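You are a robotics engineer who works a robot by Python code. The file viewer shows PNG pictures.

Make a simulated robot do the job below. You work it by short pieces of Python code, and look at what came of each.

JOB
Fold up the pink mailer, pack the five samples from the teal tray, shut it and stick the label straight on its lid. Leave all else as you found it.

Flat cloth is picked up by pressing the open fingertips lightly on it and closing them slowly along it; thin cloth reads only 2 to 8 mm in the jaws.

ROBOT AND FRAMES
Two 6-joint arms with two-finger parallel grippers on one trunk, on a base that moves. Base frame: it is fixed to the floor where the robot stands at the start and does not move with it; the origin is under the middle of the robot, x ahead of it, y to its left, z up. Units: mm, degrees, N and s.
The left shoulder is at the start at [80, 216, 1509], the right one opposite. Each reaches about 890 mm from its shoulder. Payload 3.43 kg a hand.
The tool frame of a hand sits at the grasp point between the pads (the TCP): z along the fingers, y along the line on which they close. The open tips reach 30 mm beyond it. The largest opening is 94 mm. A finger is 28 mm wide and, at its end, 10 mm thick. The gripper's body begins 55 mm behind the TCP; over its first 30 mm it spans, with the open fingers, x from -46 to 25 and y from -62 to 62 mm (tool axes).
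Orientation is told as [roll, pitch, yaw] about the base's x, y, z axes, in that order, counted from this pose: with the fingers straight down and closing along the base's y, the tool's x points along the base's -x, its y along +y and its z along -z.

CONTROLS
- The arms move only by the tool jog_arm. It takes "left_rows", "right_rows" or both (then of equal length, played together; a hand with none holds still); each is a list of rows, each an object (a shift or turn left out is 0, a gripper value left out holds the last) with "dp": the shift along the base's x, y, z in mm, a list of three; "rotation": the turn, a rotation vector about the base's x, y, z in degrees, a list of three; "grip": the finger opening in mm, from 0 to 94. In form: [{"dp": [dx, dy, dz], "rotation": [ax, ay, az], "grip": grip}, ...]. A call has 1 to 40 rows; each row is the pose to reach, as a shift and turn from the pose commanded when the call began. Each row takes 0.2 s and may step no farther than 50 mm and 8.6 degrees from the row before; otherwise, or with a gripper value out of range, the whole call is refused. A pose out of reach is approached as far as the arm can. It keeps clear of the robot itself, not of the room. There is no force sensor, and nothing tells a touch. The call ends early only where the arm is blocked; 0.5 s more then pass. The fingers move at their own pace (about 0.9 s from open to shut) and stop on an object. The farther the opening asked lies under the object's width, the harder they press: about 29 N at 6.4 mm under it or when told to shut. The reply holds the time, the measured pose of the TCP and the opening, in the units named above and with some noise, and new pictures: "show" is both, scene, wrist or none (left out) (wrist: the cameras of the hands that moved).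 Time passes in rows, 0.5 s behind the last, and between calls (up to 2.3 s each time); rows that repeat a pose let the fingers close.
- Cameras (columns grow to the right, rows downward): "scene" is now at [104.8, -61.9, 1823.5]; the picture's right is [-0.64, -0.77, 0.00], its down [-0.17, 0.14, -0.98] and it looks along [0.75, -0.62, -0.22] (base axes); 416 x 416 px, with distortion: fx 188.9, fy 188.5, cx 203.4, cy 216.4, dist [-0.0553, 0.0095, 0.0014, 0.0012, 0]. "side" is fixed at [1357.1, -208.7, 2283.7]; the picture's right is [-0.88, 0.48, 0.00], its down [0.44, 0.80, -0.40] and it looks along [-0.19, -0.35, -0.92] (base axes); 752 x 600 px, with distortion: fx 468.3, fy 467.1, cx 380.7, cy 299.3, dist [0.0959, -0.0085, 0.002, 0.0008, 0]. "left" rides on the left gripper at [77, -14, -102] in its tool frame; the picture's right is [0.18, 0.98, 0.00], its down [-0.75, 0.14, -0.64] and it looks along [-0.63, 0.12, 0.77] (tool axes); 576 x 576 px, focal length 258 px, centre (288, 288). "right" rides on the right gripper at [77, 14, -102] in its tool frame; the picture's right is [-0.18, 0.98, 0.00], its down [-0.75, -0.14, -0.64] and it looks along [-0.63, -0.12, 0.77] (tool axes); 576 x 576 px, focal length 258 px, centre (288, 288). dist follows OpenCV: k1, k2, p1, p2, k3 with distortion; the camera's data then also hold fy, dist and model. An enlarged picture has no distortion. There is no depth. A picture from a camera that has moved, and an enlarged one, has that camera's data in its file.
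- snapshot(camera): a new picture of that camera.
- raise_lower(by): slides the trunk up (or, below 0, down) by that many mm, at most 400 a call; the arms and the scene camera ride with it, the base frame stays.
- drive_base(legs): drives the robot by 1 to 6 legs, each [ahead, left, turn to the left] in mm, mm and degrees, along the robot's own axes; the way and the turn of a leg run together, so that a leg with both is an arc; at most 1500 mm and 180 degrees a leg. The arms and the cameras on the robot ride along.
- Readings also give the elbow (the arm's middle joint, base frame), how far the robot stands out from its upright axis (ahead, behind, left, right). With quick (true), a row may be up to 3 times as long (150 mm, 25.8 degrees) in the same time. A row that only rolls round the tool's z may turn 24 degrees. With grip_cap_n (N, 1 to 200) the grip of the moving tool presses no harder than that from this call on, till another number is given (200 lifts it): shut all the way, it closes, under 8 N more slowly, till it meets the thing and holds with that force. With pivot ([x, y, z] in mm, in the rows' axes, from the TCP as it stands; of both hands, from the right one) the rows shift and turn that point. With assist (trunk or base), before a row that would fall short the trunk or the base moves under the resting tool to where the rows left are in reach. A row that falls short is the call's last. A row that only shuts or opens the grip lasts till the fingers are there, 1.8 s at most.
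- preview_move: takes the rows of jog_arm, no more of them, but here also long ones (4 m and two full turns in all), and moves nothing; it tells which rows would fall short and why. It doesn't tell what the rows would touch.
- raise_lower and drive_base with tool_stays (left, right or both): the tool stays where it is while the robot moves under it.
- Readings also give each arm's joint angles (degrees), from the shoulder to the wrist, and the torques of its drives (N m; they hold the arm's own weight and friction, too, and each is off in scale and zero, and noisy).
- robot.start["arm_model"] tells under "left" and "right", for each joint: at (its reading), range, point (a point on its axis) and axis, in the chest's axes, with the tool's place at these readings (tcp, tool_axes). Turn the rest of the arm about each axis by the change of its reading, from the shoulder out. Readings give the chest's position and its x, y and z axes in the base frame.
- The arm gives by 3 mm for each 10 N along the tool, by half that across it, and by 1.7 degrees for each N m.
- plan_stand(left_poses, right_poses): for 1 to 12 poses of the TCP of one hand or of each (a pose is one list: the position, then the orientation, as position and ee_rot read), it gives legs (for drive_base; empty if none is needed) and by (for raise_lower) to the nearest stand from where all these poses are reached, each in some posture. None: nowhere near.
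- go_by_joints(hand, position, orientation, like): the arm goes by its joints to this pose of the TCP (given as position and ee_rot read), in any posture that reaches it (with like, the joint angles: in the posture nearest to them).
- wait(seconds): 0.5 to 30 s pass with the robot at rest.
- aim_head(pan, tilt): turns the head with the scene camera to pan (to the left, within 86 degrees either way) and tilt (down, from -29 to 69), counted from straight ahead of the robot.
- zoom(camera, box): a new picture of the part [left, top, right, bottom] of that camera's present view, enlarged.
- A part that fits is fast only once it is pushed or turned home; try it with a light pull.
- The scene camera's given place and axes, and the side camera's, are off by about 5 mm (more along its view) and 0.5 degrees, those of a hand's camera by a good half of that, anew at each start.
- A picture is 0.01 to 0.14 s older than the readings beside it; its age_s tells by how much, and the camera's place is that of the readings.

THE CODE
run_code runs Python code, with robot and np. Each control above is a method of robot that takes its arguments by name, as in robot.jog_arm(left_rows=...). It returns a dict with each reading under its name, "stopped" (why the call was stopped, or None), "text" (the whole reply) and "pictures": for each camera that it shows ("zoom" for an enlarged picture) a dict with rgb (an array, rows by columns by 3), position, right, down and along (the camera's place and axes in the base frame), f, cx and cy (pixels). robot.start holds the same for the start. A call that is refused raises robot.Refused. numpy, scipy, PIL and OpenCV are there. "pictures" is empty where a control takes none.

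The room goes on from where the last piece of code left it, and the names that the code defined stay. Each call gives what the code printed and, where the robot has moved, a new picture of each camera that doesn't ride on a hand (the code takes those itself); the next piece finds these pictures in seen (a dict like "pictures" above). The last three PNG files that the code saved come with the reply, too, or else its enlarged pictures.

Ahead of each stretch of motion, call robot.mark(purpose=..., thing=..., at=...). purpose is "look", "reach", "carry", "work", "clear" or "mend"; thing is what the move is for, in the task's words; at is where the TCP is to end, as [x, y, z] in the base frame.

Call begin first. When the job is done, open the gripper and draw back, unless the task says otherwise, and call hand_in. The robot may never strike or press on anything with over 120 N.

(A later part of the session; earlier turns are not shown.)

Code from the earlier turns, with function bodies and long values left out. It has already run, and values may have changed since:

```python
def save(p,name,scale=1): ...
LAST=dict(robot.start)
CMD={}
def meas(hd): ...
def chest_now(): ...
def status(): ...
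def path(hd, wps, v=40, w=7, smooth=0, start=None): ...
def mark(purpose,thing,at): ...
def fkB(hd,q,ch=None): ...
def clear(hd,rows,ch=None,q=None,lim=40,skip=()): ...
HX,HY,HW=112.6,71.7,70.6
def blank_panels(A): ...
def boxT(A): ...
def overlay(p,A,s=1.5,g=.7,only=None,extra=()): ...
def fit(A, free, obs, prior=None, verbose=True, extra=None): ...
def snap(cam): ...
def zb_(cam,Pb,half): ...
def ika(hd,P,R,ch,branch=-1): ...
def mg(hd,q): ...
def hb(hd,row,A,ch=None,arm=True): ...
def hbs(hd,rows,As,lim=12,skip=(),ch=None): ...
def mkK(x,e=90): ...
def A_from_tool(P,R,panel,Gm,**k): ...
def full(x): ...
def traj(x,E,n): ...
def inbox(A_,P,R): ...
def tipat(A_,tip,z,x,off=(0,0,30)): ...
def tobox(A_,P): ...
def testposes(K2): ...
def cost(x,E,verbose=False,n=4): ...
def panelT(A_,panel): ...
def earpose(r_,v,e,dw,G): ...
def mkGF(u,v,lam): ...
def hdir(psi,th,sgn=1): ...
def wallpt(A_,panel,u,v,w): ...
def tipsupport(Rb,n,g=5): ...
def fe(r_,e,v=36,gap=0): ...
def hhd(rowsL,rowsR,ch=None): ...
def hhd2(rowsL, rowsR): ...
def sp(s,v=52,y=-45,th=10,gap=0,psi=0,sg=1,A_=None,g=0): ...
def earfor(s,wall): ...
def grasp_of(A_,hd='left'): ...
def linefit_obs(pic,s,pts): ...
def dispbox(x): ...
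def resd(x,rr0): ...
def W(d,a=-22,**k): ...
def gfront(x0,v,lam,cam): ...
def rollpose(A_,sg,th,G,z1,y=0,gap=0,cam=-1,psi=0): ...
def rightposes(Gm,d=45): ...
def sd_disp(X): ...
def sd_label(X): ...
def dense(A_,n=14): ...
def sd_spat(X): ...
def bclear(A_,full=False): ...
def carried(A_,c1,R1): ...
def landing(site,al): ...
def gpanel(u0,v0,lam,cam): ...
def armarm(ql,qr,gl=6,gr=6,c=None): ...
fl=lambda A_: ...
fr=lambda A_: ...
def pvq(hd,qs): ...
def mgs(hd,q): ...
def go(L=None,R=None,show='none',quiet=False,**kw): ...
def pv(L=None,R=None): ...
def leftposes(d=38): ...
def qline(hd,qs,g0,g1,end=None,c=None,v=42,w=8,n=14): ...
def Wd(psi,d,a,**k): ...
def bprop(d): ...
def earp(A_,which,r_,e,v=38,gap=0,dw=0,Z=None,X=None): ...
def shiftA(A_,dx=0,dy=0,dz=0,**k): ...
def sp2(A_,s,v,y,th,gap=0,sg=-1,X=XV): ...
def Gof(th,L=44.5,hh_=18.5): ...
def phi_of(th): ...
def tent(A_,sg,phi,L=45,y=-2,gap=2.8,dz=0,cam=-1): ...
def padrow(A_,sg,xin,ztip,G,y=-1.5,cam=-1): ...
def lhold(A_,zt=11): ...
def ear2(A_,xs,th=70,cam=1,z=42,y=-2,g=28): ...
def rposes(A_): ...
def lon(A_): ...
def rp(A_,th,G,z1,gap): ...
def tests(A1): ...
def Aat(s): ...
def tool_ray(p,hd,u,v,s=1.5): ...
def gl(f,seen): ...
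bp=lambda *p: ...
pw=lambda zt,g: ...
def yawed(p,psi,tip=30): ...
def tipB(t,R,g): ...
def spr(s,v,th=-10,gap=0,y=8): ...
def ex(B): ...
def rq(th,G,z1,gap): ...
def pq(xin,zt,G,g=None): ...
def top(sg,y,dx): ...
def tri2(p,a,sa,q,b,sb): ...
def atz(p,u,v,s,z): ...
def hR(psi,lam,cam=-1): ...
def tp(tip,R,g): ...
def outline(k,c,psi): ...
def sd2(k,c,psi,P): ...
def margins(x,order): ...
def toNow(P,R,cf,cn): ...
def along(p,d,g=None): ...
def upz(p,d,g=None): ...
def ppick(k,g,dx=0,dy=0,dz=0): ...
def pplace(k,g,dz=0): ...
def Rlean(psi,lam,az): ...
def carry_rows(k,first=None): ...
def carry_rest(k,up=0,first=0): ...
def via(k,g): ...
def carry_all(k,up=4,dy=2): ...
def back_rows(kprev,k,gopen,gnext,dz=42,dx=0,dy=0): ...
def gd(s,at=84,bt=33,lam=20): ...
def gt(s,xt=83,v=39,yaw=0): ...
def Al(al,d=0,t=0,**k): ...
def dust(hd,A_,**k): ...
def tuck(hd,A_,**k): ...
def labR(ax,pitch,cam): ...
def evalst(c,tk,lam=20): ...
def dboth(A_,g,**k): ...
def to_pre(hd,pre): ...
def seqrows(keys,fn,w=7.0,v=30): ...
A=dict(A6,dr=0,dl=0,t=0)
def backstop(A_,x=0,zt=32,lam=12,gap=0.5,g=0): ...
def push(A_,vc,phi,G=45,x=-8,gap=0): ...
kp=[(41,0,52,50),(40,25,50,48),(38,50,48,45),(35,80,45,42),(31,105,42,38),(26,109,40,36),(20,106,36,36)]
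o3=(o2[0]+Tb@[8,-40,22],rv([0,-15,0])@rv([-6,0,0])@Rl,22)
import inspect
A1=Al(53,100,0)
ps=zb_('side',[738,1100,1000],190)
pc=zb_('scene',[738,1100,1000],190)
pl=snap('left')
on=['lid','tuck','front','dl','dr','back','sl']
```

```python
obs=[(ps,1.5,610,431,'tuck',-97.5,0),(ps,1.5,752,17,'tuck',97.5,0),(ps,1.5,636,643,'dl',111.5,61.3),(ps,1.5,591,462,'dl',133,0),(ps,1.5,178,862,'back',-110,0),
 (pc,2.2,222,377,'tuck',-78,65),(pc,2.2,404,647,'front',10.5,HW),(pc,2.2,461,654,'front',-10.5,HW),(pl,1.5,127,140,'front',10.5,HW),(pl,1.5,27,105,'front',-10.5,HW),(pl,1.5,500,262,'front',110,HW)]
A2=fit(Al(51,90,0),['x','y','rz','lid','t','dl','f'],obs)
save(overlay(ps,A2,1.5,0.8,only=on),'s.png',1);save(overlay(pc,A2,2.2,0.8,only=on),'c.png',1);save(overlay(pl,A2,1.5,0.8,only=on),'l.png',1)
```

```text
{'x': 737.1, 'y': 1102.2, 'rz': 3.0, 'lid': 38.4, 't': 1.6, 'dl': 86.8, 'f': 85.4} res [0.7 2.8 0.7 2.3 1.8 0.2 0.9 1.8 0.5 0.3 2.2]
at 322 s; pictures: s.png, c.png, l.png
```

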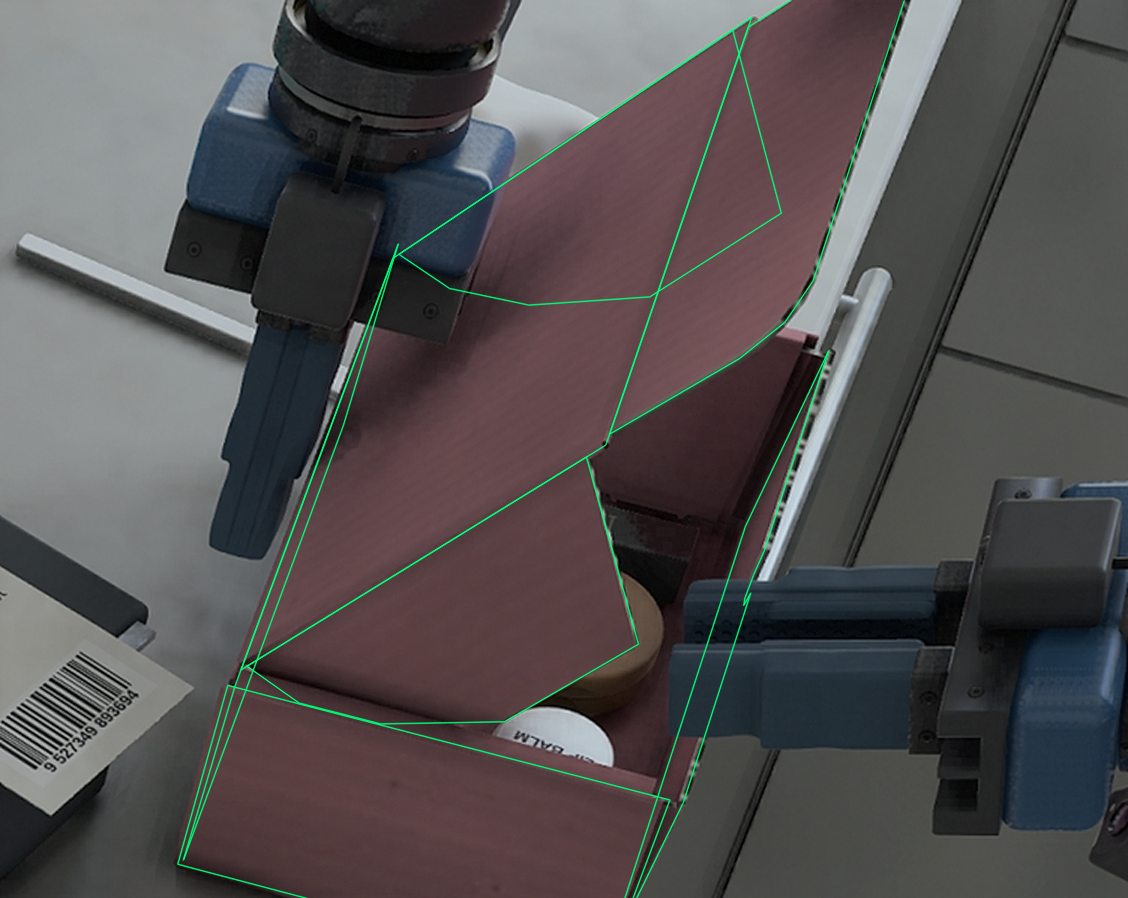

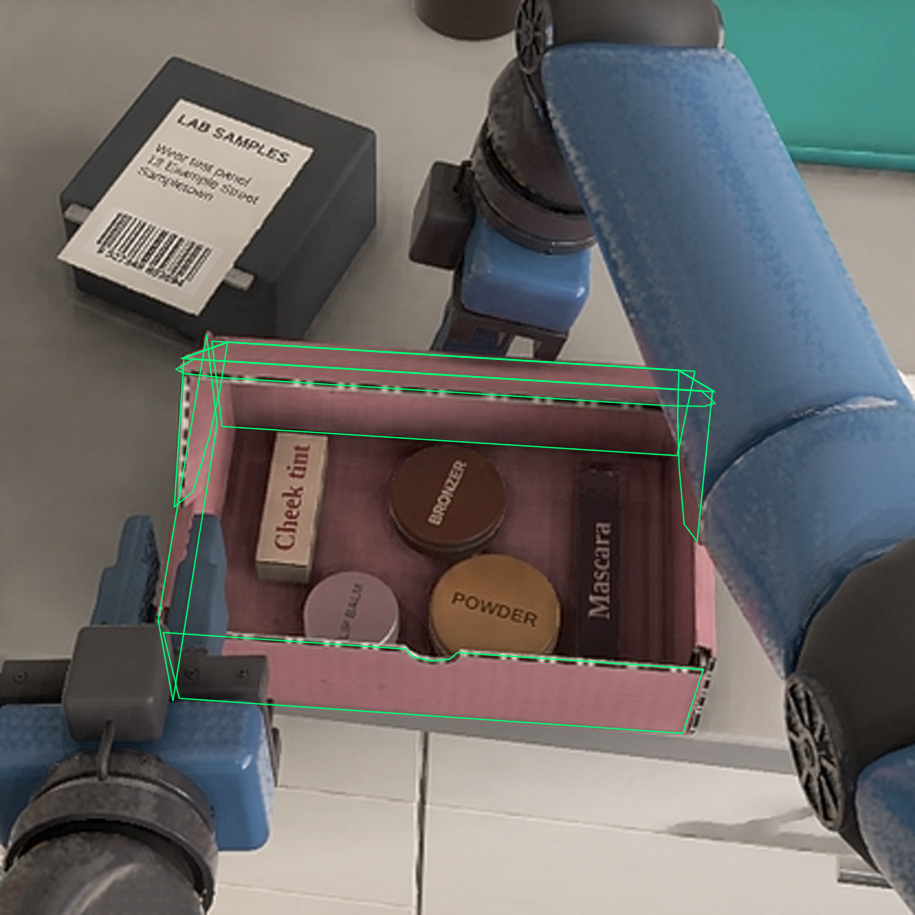

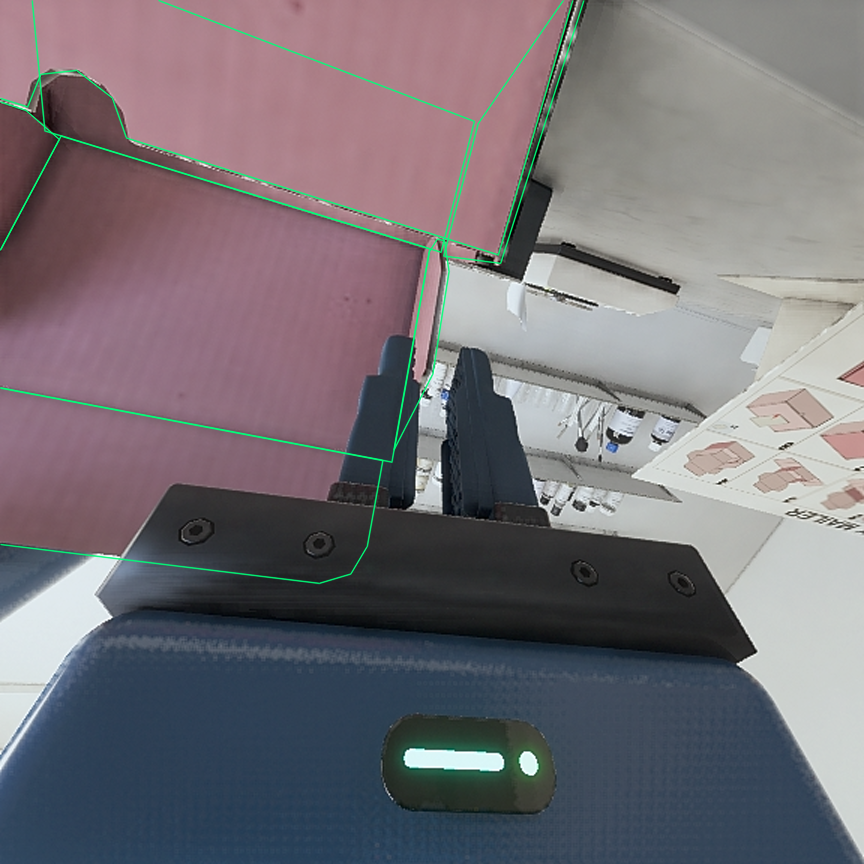

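```python
A2['rz']=2.5;A2['x']=737.8;A2['dr']=88
pr=snap('right'); save(overlay(pr,A2,1.5,0.7,only=['lid','dr','sr','pr']),'r.png',1)
pz=zb_('scene',[835,1120,985],60); save(overlay(pz,A2,2,0.7,only=['dr']),'c.png',1)
pz2=zb_('side',[835,1080,975],70); save(overlay(pz2,A2,1.3,0.6,only=['dr']),'s.png',1)
```

```text
at 322 s; pictures: r.png, c.png, s.png
```

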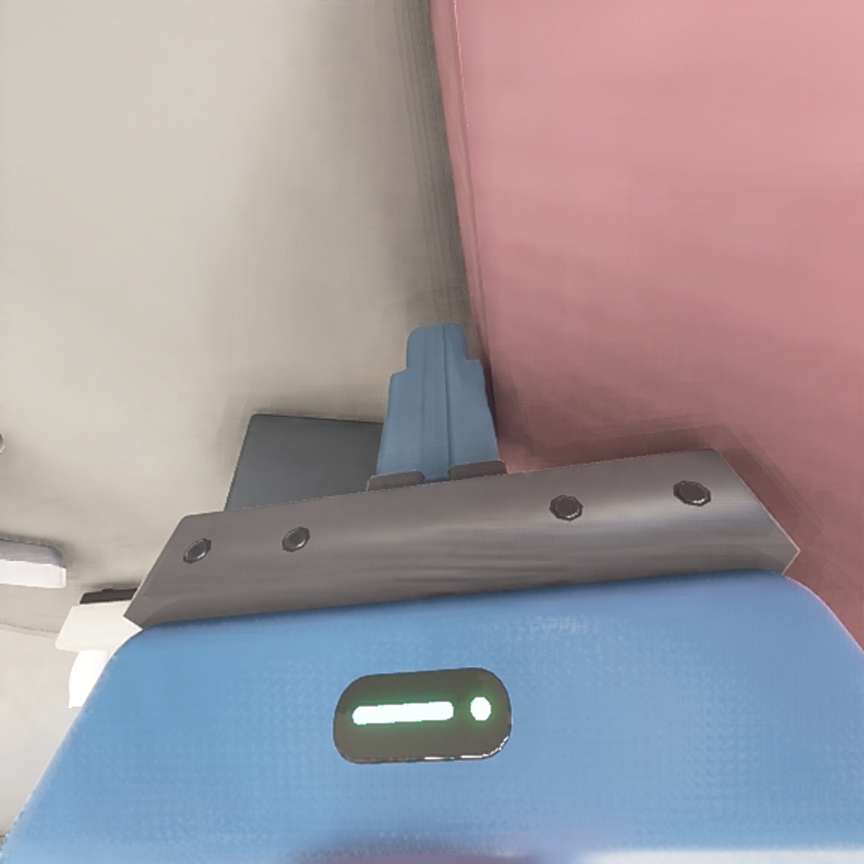

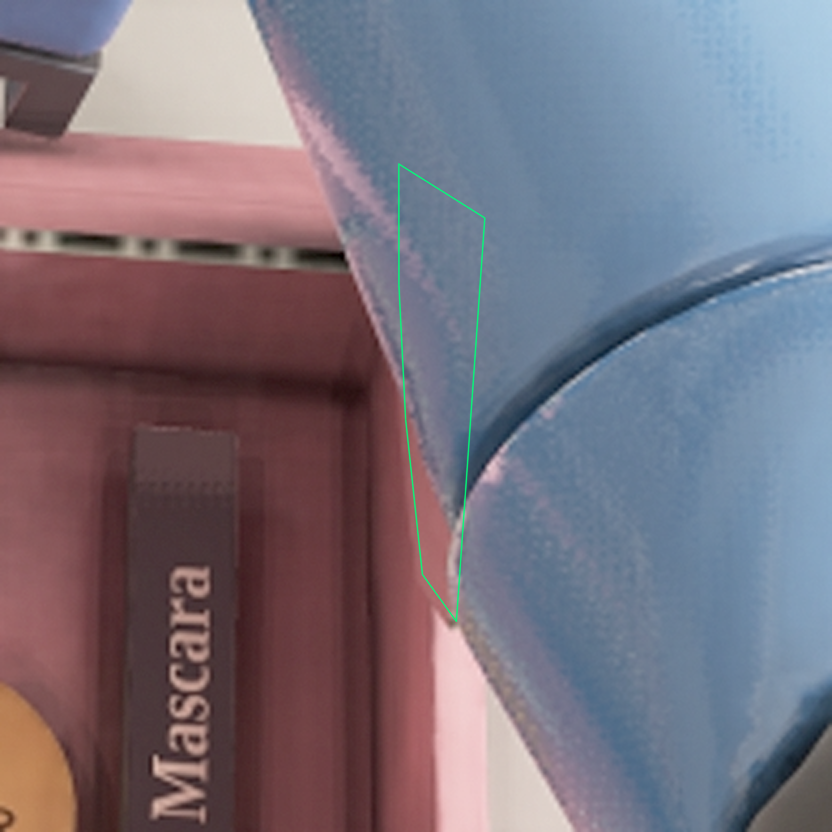

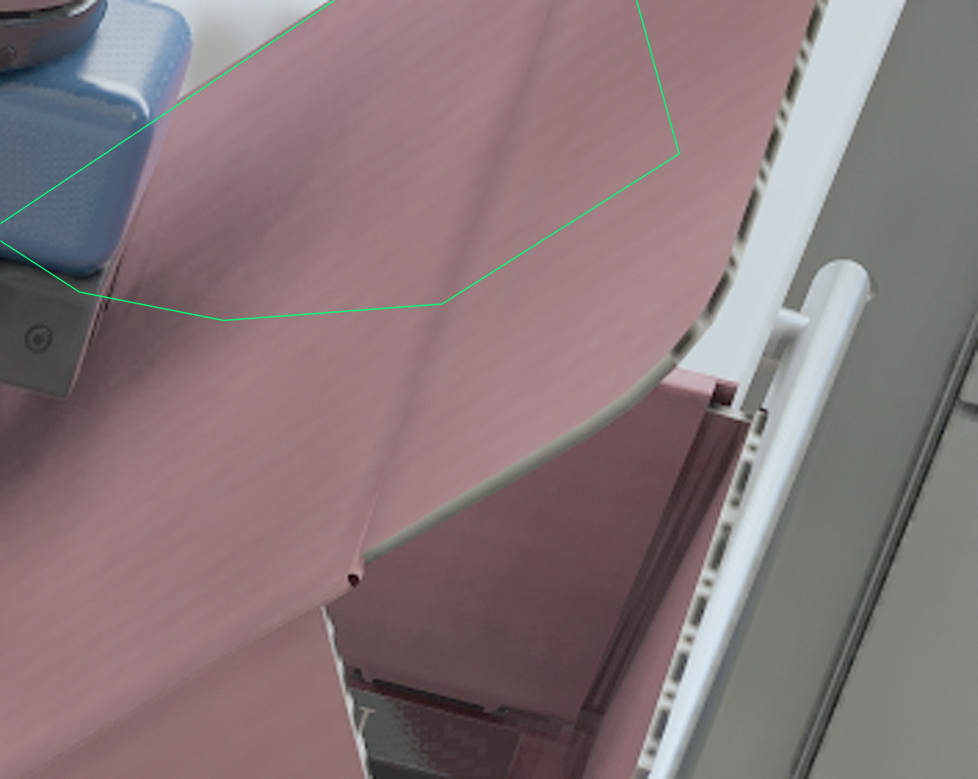

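```python
A=dict(A2,dr=0,dl=0,t=0)
print('o3' in globals() and o3[0], kp)
kp=[(51,0,52,57),(46,10,52,53),(42,25,50,48),(38,50,48,45),(35,80,45,42),(31,105,42,38),(26,109,40,36),(20,106,36,36)]
cc=chest_now()
fnp=lambda p:[push(Al(p[0],88,p[1]),p[2],p[3])]
for k in kp:
    r=fnp(k)[0]; q=ika('left',r[0],r[1],cc); print(k,r[0].round(0),None if q is None else np.round(q))
```

```text
[ 648.8  970.7 1045.5] [(41, 0, 52, 50), (40, 25, 50, 48), (38, 50, 48, 45), (35, 80, 45, 42), (31, 105, 42, 38), (26, 109, 40, 36), (20, 106, 36, 36)]
(51, 0, 52, 57) [ 733. 1018. 1134.] [ -33.   11.    0.  126.  -18. -108.  -67.]
(46, 10, 52, 53) [ 734.  998. 1114.] [ -36.    5.    0.  129.  -21. -101.  -64.]
(42, 25, 50, 48) [ 735.  985. 1088.] [-40.  -2.   0. 129. -25. -91. -60.]
(38, 50, 48, 45) [ 735.  978. 1054.] [-41.  -7.   0. 125. -28. -82. -55.]
(35, 80, 45, 42) [ 735.  988. 1024.] [-41.  -9.   0. 120. -30. -73. -51.]
(31, 105, 42, 38) [734. 999. 999.] [-41. -10.   0. 114. -34. -65. -46.]
(26, 109, 40, 36) [734. 999. 986.] [-41. -10.   0. 112. -37. -61. -43.]
(20, 106, 36, 36) [734. 996. 977.] [-42. -11.   0. 110. -38. -60. -41.]
at 322 s; pictures: none, as the robot has not moved
```

```python
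kp=[(51,0,53,54),(46,10,52,51),(42,25,50,48),(38,50,48,45),(35,80,45,42),(31,105,42,38),(26,109,40,36),(20,106,36,36)]
An=Al(51,88,0)
p0=push(An,53,54,gap=8); pre=(p0[0]-p0[1][:,2]*35,p0[1],45)
q0=np.array(LAST['left_joint angles']); q3=ika('left',o3[0],o3[1],cc); qp=ika('left',pre[0],pre[1],cc); qe=ika('left',p0[0],p0[1],cc)
print(q0.round(),np.round(q3),np.round(qp),np.round(qe),pre[0])
for name,qs in (('a',[q0,q3,qp,qe]),('b',[q0,(q3*0.75+qp*0.25),qp,qe])):
    La=qline('left',qs,15.5,45,end=p0)
    print(name,len(La)); hbs('left',La,An,lim=30); clear('left',La); hhd2(La,[(*CMD['right'],0)])
    print([tuple(r[0].round().astype(int).tolist()) for r in La])
```

```text
[-27. -21.   0. 115. -53. -35.  62.] [-28. -26.   0. 126. -34. -40.  58.] [ -36.   12.    0.  132.  -21. -112.  -69.] [ -34.   11.    0.  127.  -19. -105.  -67.] [ 734.2 1002.1 1166.8]
a 18
   left to blank {('tuck', 'fing'): (-2.7, 13)}
left n 18 ikerr 0.0 jump 9 min [ -36.  -26.    0.  120.  -45. -111.  -68.] max [-27.  12.   0. 132. -19. -36.  61.] end [ -34.   11.    0.  127.  -19. -105.  -67.]
  clearances {}
   L-R {('body', 'fore'): (28, 17)}
[(642, 992, 1034), (648, 974, 1045), (651, 970, 1045), (654, 975, 1050), (658, 980, 1055), (662, 986, 1062), (666, 991, 1069), (671, 995, 1078), (676, 999, 1086), (681, 1002, 1095), (687, 1005, 1105), (693, 1006, 1115), (699, 1007, 1125), (706, 1008, 1136), (713, 1007, 1147), (720, 1006, 1157), (731, 1003, 1166), (733, 1023, 1138)]
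b 15
   left to blank {('dl', 'fing'): (25.8, 0), ('tuck', 'fing'): (-5.1, 10)}
left n 15 ikerr 0.0 jump 18 min [ -36.  -19.    0.  123.  -39. -111.  -68.] max [-29.  12.   0. 132. -19. -47.  43.] end [ -34.   11.    0.  127.  -19. -105.  -67.]
  clearances {}
   L-R {('body', 'fore'): (28, 14)}
[(648, 1006, 1056), (658, 1002, 1068), (662, 1000, 1069), (666, 1000, 1071), (670, 1001, 1076), (675, 1003, 1083), (680, 1004, 1091), (685, 1006, 1099), (691, 1007, 1109), (698, 1008, 1120), (705, 1008, 1131), (712, 1007, 1143), (720, 1006, 1156), (731, 1003, 1166), (733, 1023, 1138)]
at 322 s; pictures: none, as the robot has not moved
```

```python
p0=push(An,53,53,gap=5)
pf=push(An,53,47,gap=8); pre=(pf[0]+[0,-32,6],pf[1],45)
qp=ika('left',pre[0],pre[1],cc); qe=ika('left',p0[0],p0[1],cc)
print(np.round(qp),np.round(qe),pre[0],p0[0])
# orientations from the joint line, positions on an arc
Rm=[fkB('left',q0+(qp-q0)*s,cc)[1] for s in (0.15,0.4,0.7)]
wps=[([648,990,1048],Rm[0],22),([670,978,1085],Rm[1],34),([702,978,1122],Rm[2],45),pre,p0]
La=path('left',wps,v=35,w=8,smooth=0.7)
print(len(La)); hbs('left',La,An,lim=30); clear('left',La); hhd2(La,[(*CMD['right'],0)])
print([tuple(r[0].round().astype(int).tolist()) for r in La])
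print([round(min(v for k,v in hb('left',r,An).items()),1) for r in La])
(Lp,),Pn=seqrows(kp,fnp,w=3,v=12); print(len(Lp)); print(Pn.round(1))
hbs('left',Lp,[Al(p[0],88,p[1]) for p in Pn],lim=15); clear('left',Lp,q=qe); hhd2(Lp,[(*CMD['right'],0)])
pv(L=La+Lp)
```

```text
[-39.   3.   0. 134. -25. -99. -64.] [ -34.    9.    0.  127.  -20. -104.  -67.] [ 733.3  989.6 1140. ] [ 733.4 1020.1 1135.9]
14
   left to blank {('dl', 'fing'): (27.3, 0), ('tuck', 'fing'): (5.4, 13)}
left n 14 ikerr 0.0 jump 11 min [ -42.  -21.    0.  119.  -53. -104.  -67.] max [-31.   9.   0. 135. -20. -42.  53.] end [ -34.    9.    0.  127.  -20. -104.  -67.]
  clearances {}
   L-R {('body', 'fore'): (29, 13)}
[(645, 999, 1038), (650, 990, 1051), (657, 985, 1064), (665, 981, 1076), (673, 979, 1088), (681, 978, 1097), (689, 978, 1107), (697, 978, 1116), (705, 979, 1123), (712, 982, 1128), (719, 984, 1132), (725, 987, 1135), (731, 996, 1138), (733, 1020, 1136)]
[np.float64(27.3), np.float64(39.6), np.float64(51.2), np.float64(49.7), np.float64(42.8), np.float64(35.4), np.float64(28.7), np.float64(23.9), np.float64(20.7), np.float64(18.0), np.float64(15.8), np.float64(13.8), np.float64(6.0), np.float64(5.4)]
15
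[[ 48.9   4.2  52.6  52.7]
 [ 46.7   8.5  52.1  51.4]
 [ 44.9  14.   51.5  50.2]
 [ 43.3  20.3  50.6  48.9]
 [ 41.7  27.1  49.8  47.7]
 [ 40.3  35.4  49.2  46.8]
 [ 39.   43.9  48.5  45.7]
 [ 37.7  53.2  47.7  44.7]
 [ 36.6  63.8  46.6  43.6]
 [ 35.5  75.2  45.5  42.5]
 [ 34.5  83.   44.6  41.5]
 [ 33.   92.4  43.5  40. ]
 [ 31.  104.8  42.   38. ]
 [ 26.6 108.5  40.2  36.2]
 [ 20.  106.   36.   36. ]]
   left to blank {('tuck', 'fing'): (0.2, 10), ('front', 'fing'): (9.0, 14)}
left n 15 ikerr 0.0 jump 4 min [ -42.  -11.    0.  110.  -38. -102.  -66.] max [-36.   7.   0. 129. -21. -60. -41.] end [-42. -11.   0. 110. -38. -60. -41.]
  clearances {}
   L-R {}
  preview: every row is in reach
at 322 s; pictures: scene, side
```

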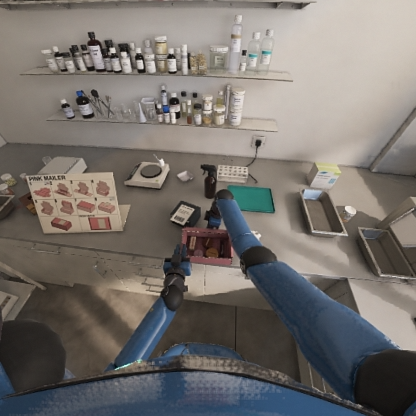

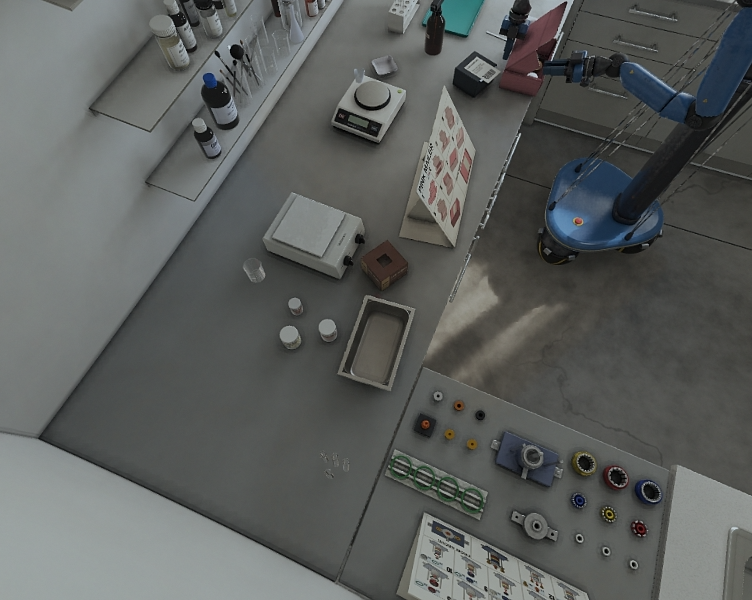

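```python
mark('reach','tuck flap of the mailer lid',p0[0])
r=go(L=La)
def look3(A_,on=('lid','tuck','front','dl'),c=(738,1080,1020),hw=170):
    global ps,pc,pl
    ps=zb_('side',list(c),hw); pc=zb_('scene',list(c),hw); pl=snap('left')
    save(overlay(ps,A_,1.3,0.7,only=on),'s.png',1);save(overlay(pc,A_,2,0.7,only=on),'c.png',1);save(overlay(pl,A_,1.5,0.8,only=on),'l.png',1)
look3(An)
```

```text
t 325.1 chest [ 780.9  535.1 1445.6] head 3.15
left P [ 732.1 1015.7 1144.3] err [-1.3 -4.5  8.4] rerr [0.5 0.  0.3] z [-0.03, 0.61, -0.79] x [-1.0, -0.05, 0.0] gap 45.6 q [-35.0, 10.0, 0.0, 128.0, -21.0, -105.0, -67.0] tq [-0.35, 5.72, -0.02, 0.14, 0.72, 0.67, -0.29]
right P [ 739.2 1193.   966.1] err [-2.1  1.9  1. ] rerr [-0.   0.1  0.1] z [-0.24, -0.01, -0.97] x [0.97, 0.03, -0.24] gap 0.0 q [-16.0, 46.0, 0.0, 41.0, 14.0, -83.0, -74.0] tq [-2.49, 20.66, 0.53, 8.31, 1.09, -1.3, 0.15]
at 325 s; pictures: scene, side, s.png, c.png, l.png
```

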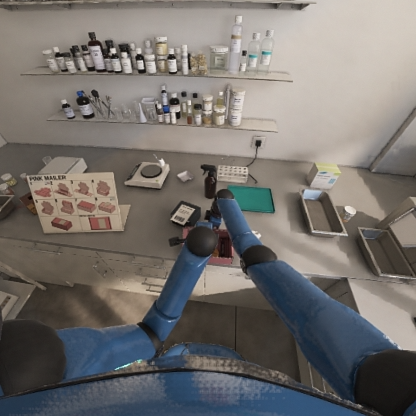

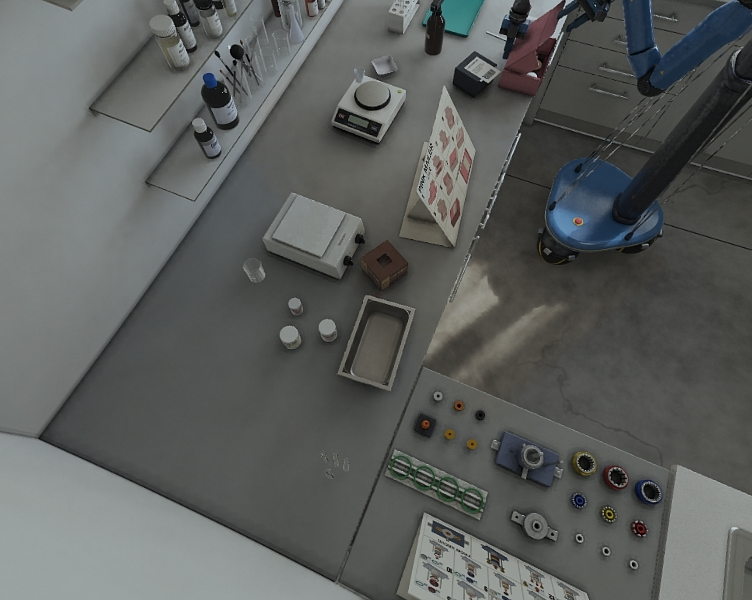

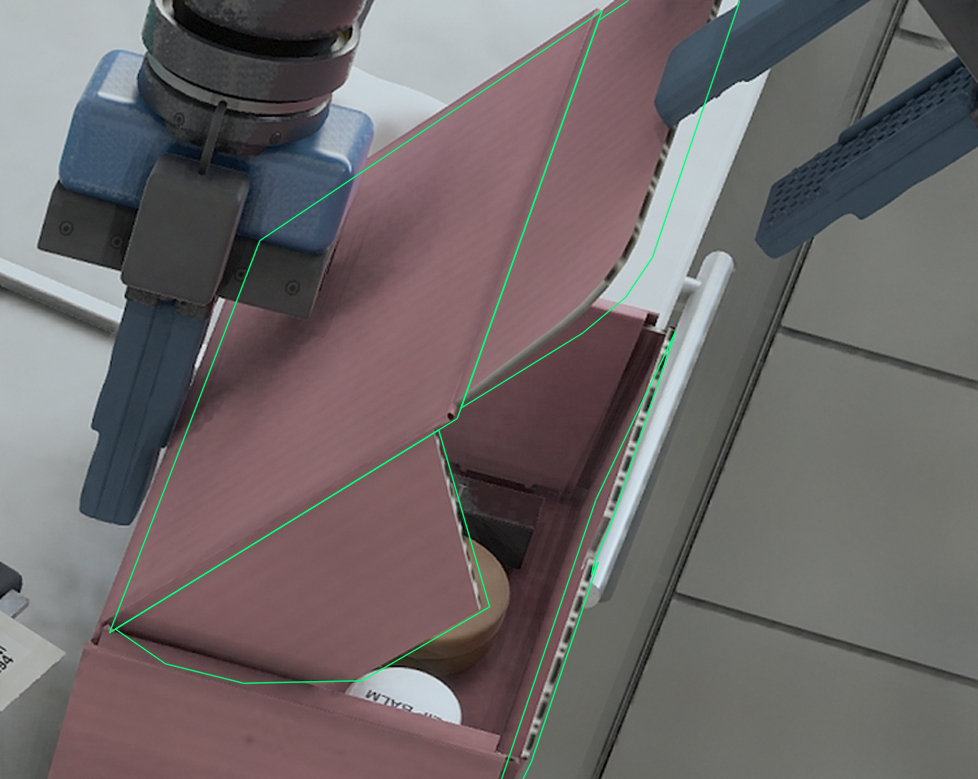

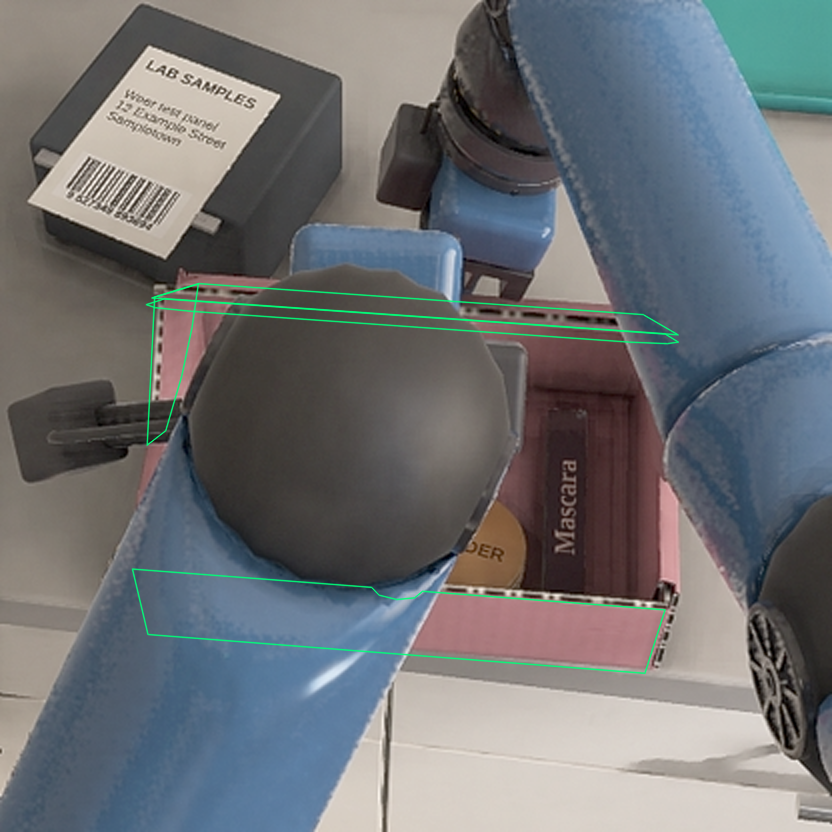

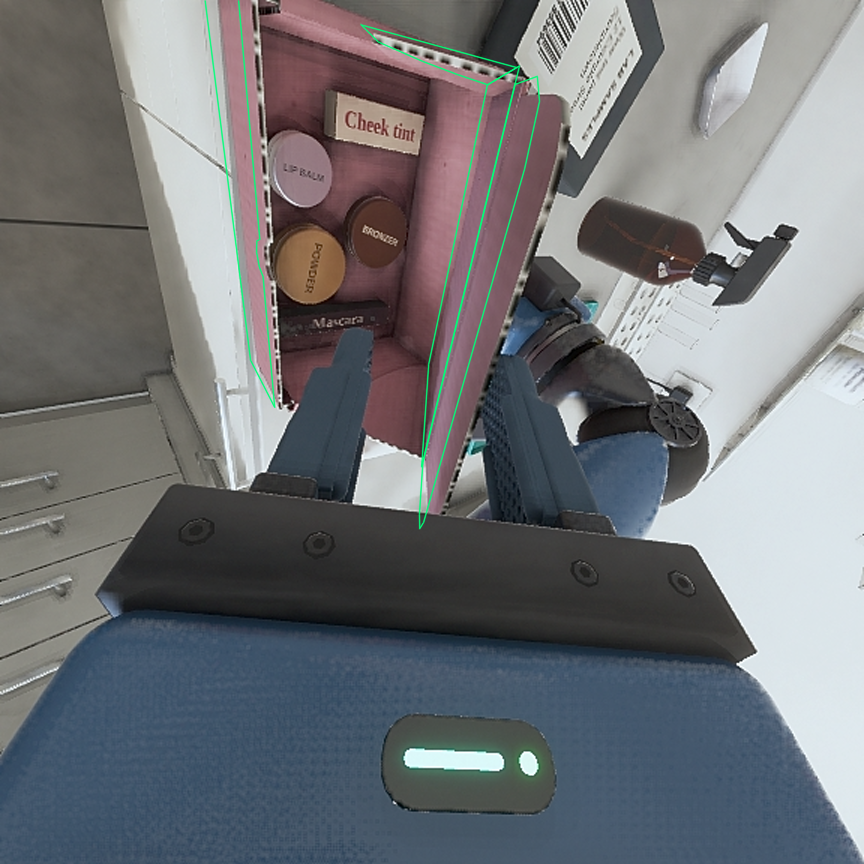

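```python
P_,R_=CMD['left']
upv=-R_[:,1] if R_[2,1]<0 else R_[:,1]
e=(P_-R_[:,2]*24,R_,45)
mark('mend','tuck flap of the mailer lid',e[0])
r=go(L=path('left',[e],v=14))
look3(An)
```

```text
t 326.6 chest [ 782.2  538.7 1445.8] head 3.15
left P [ 735.3 1008.  1156.7] err [1.3 2.3 1.6] rerr [-0.3 -0.   0.2] z [-0.03, 0.6, -0.8] x [-1.0, -0.05, 0.0] gap 45.6 q [-36.0, 11.0, 0.0, 131.0, -21.0, -109.0, -68.0] tq [0.42, 7.24, 0.16, 6.07, -0.24, 0.8, -0.01]
right P [ 741.2 1192.   965.4] err [-0.1  0.9  0.3] rerr [-0.2 -0.   0. ] z [-0.24, -0.01, -0.97] x [0.97, 0.03, -0.24] gap 0.0 q [-17.0, 46.0, 0.0, 42.0, 14.0, -83.0, -73.0] tq [0.29, 22.67, 0.5, 9.59, 0.25, 0.09, 0.08]
at 327 s; pictures: scene, side, s.png, c.png, l.png
```

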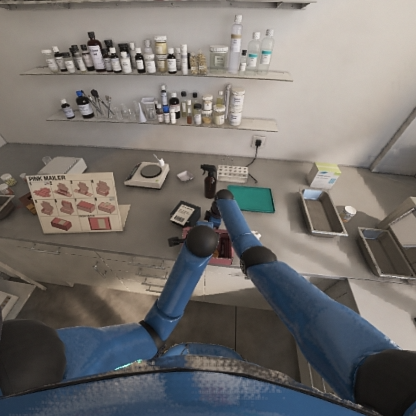

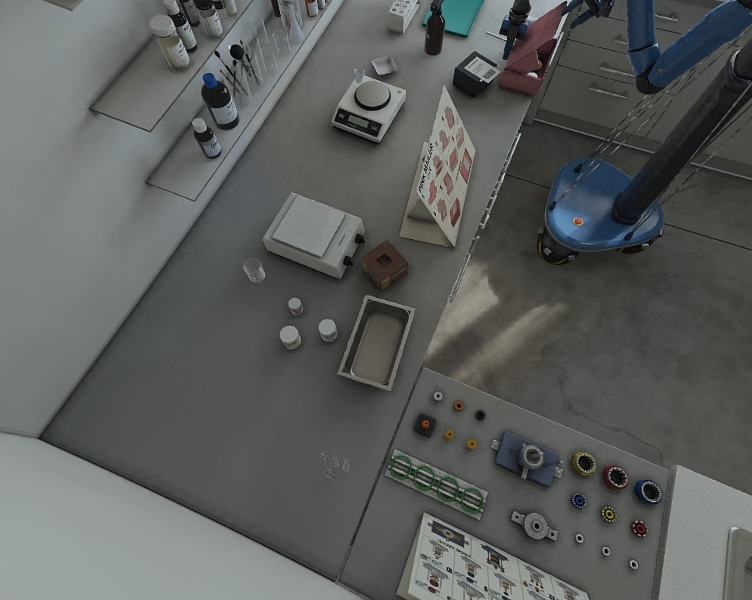

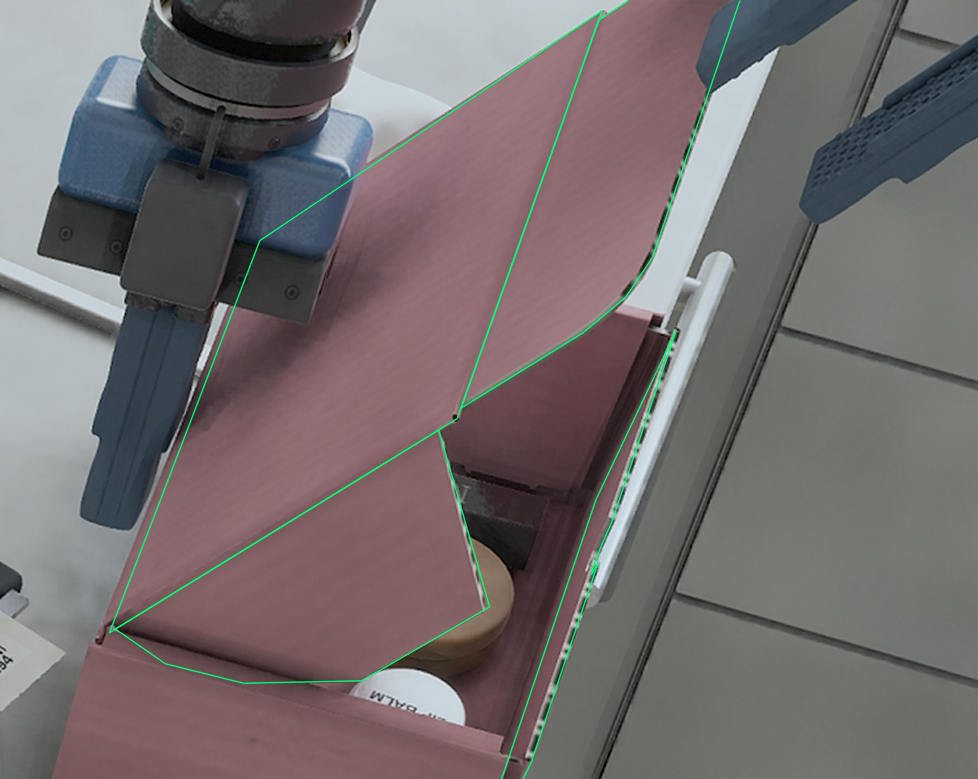

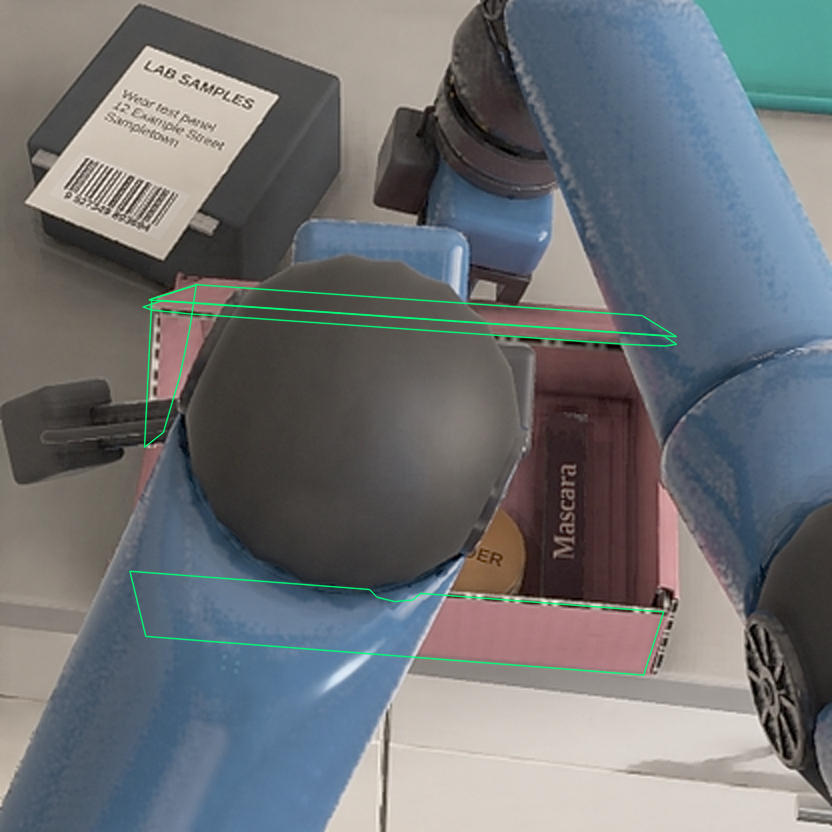

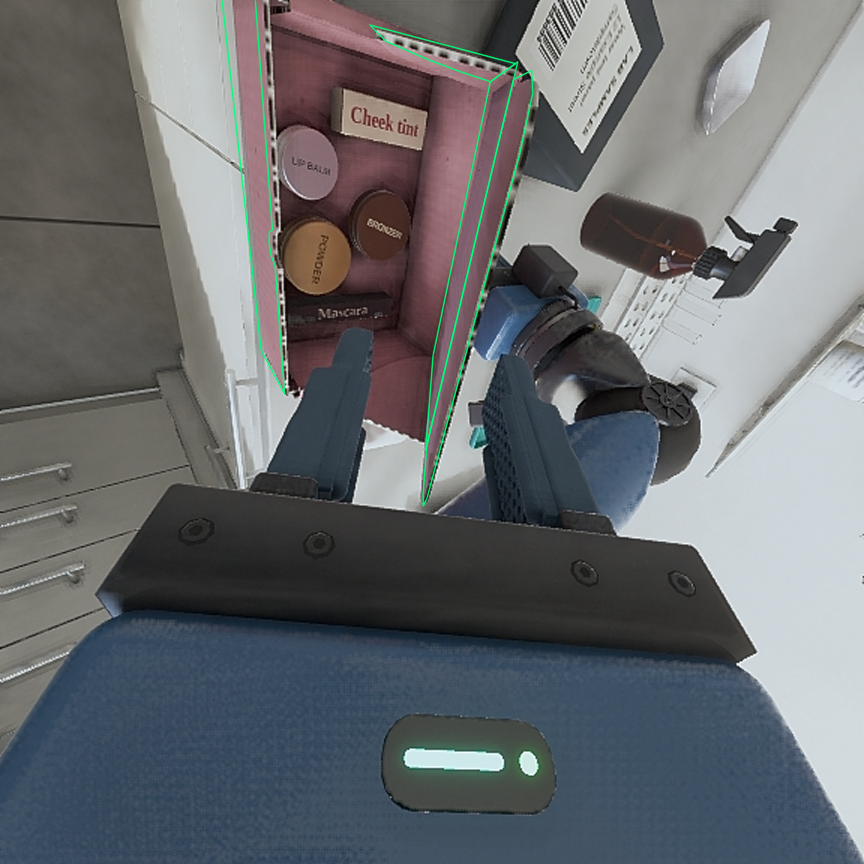

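```python
def tipin(P,R,g,A_,panel='tuck'):
    T=boxT(A_)@blank_panels(A_)[panel][0]; Ti=np.linalg.inv(T); up=R[:,1]*np.sign(R[2,1])
    return (Ti@np.r_[P+R[:,2]*30+up*g/2,1])[:3].round(1)
m=meas('left'); print(tipin(m[0],m[1],45.6,An), tipin(*CMD['left'],45,An), tipin(*p0,An))
print([tipin(*r,An).tolist() for r in La[-3:]])
```

```text
[-6.7 76.7 -9.9] [-8.  77.  -7.1] [-8.  53.  -6.2]
[[-21.1, 76.8, 15.1], [-12.5, 71.3, 8.2], [-8.0, 53.0, -6.2]]
at 327 s; pictures: none, as the robot has not moved
```

```python
p0=push(An,53,53,gap=4)
L1=path('left',[p0],v=14)+Lp[:6]
print([tipin(*r,An).tolist() for r in L1[:3]])
mark('work','tuck flap of the mailer lid',L1[-1][0])
r=go(L=L1)
Ak=Al(Pn[5][0],88,Pn[5][1]); look3(Ak)
```

```text
[[-8.0, 65.0, -6.2], [-8.0, 53.0, -5.2], [-8.0, 52.3, 9.8]]
t 328.6 chest [ 781.9  538.4 1444.9] head 3.14
left P [ 734.9  980.  1075.2] err [-0.2 -0.3  1.1] rerr [-0.  -0.2 -0.4] z [-0.02, 0.68, -0.73] x [-1.0, -0.04, -0.0] gap 45.8 q [-40.0, -4.0, 0.0, 128.0, -26.0, -88.0, -58.0] tq [1.0, 4.48, -0.11, 6.64, -0.18, 0.42, 0.14]
right P [ 741.  1191.6  965.3] err [-0.3  0.4  0.2] rerr [ 0.  0. -0.] z [-0.24, -0.01, -0.97] x [0.97, 0.03, -0.24] gap 0.0 q [-17.0, 45.0, 0.0, 42.0, 14.0, -83.0, -73.0] tq [0.39, 24.25, 0.61, 9.87, 0.25, 0.16, 0.06]
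at 329 s; pictures: scene, side, s.png, c.png, l.png
```

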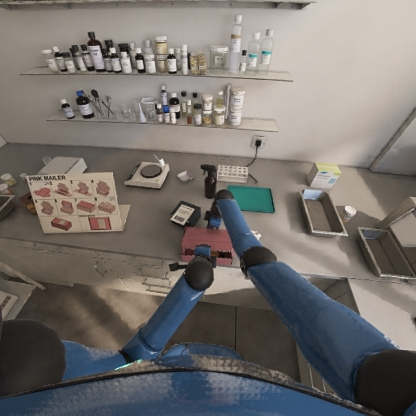

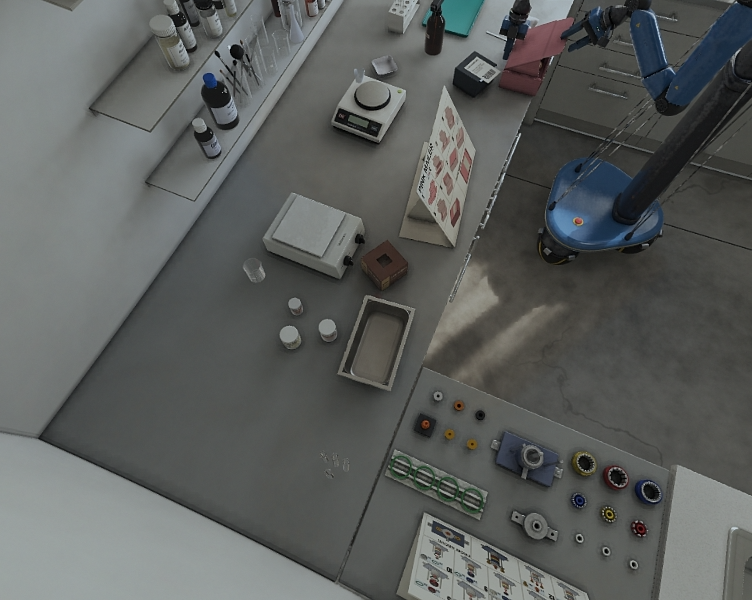

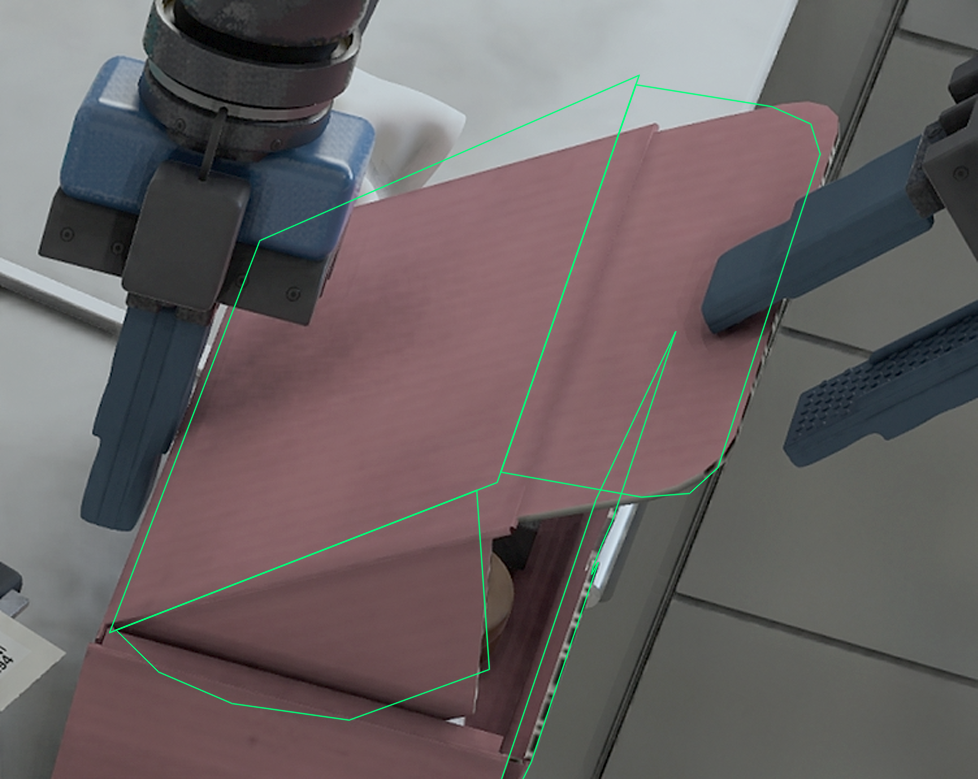

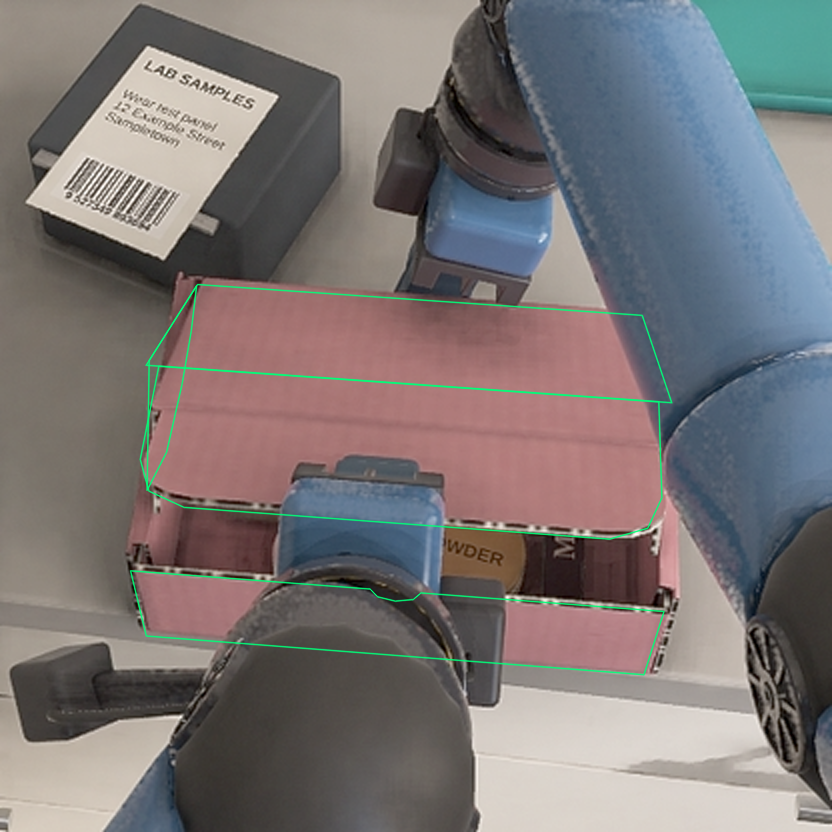

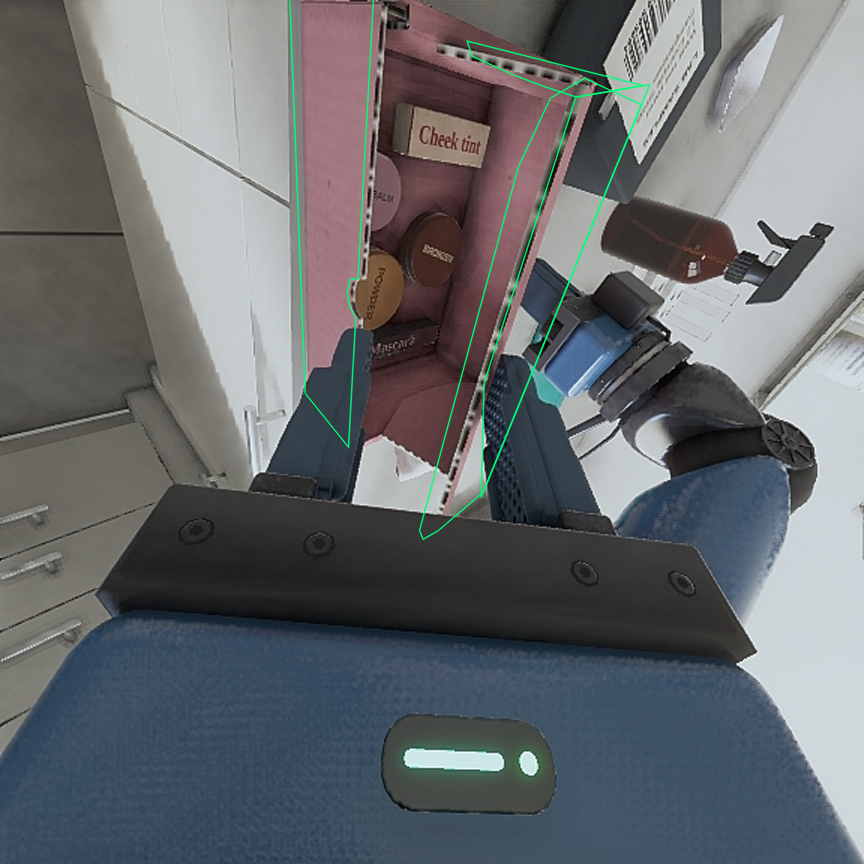

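```python
obs=[(ps,1.3,520,523,'tuck',-97.5,0),(ps,1.3,656,126,'lid',102.5,140),(ps,1.3,473,713,'dl',111.5,61.3),(ps,1.3,493,540,'dl',133,0),(ps,1.3,836,118,'tuck',92,59),
 (pc,2,183,500,'tuck',-78,65),(pc,2,618,531,'tuck',78,65),(pl,1.5,438,48,'dl',111.5,61.3)]
A3=fit(Al(31,88,5),['lid','t','dl'],obs); print(180-A3['b']-A3['lid'])
m=meas('left'); print(tipin(m[0],m[1],45.8,A3))
look3(A3)
```

```text
{'lid': 56.8, 't': 4.4, 'dl': 89.4} res [0.4 0.3 2.7 1.1 3.8 1.4 2.7 3.9]
32.5
[-7.9 43.5 -1.9]
at 329 s; pictures: s.png, c.png, l.png
```

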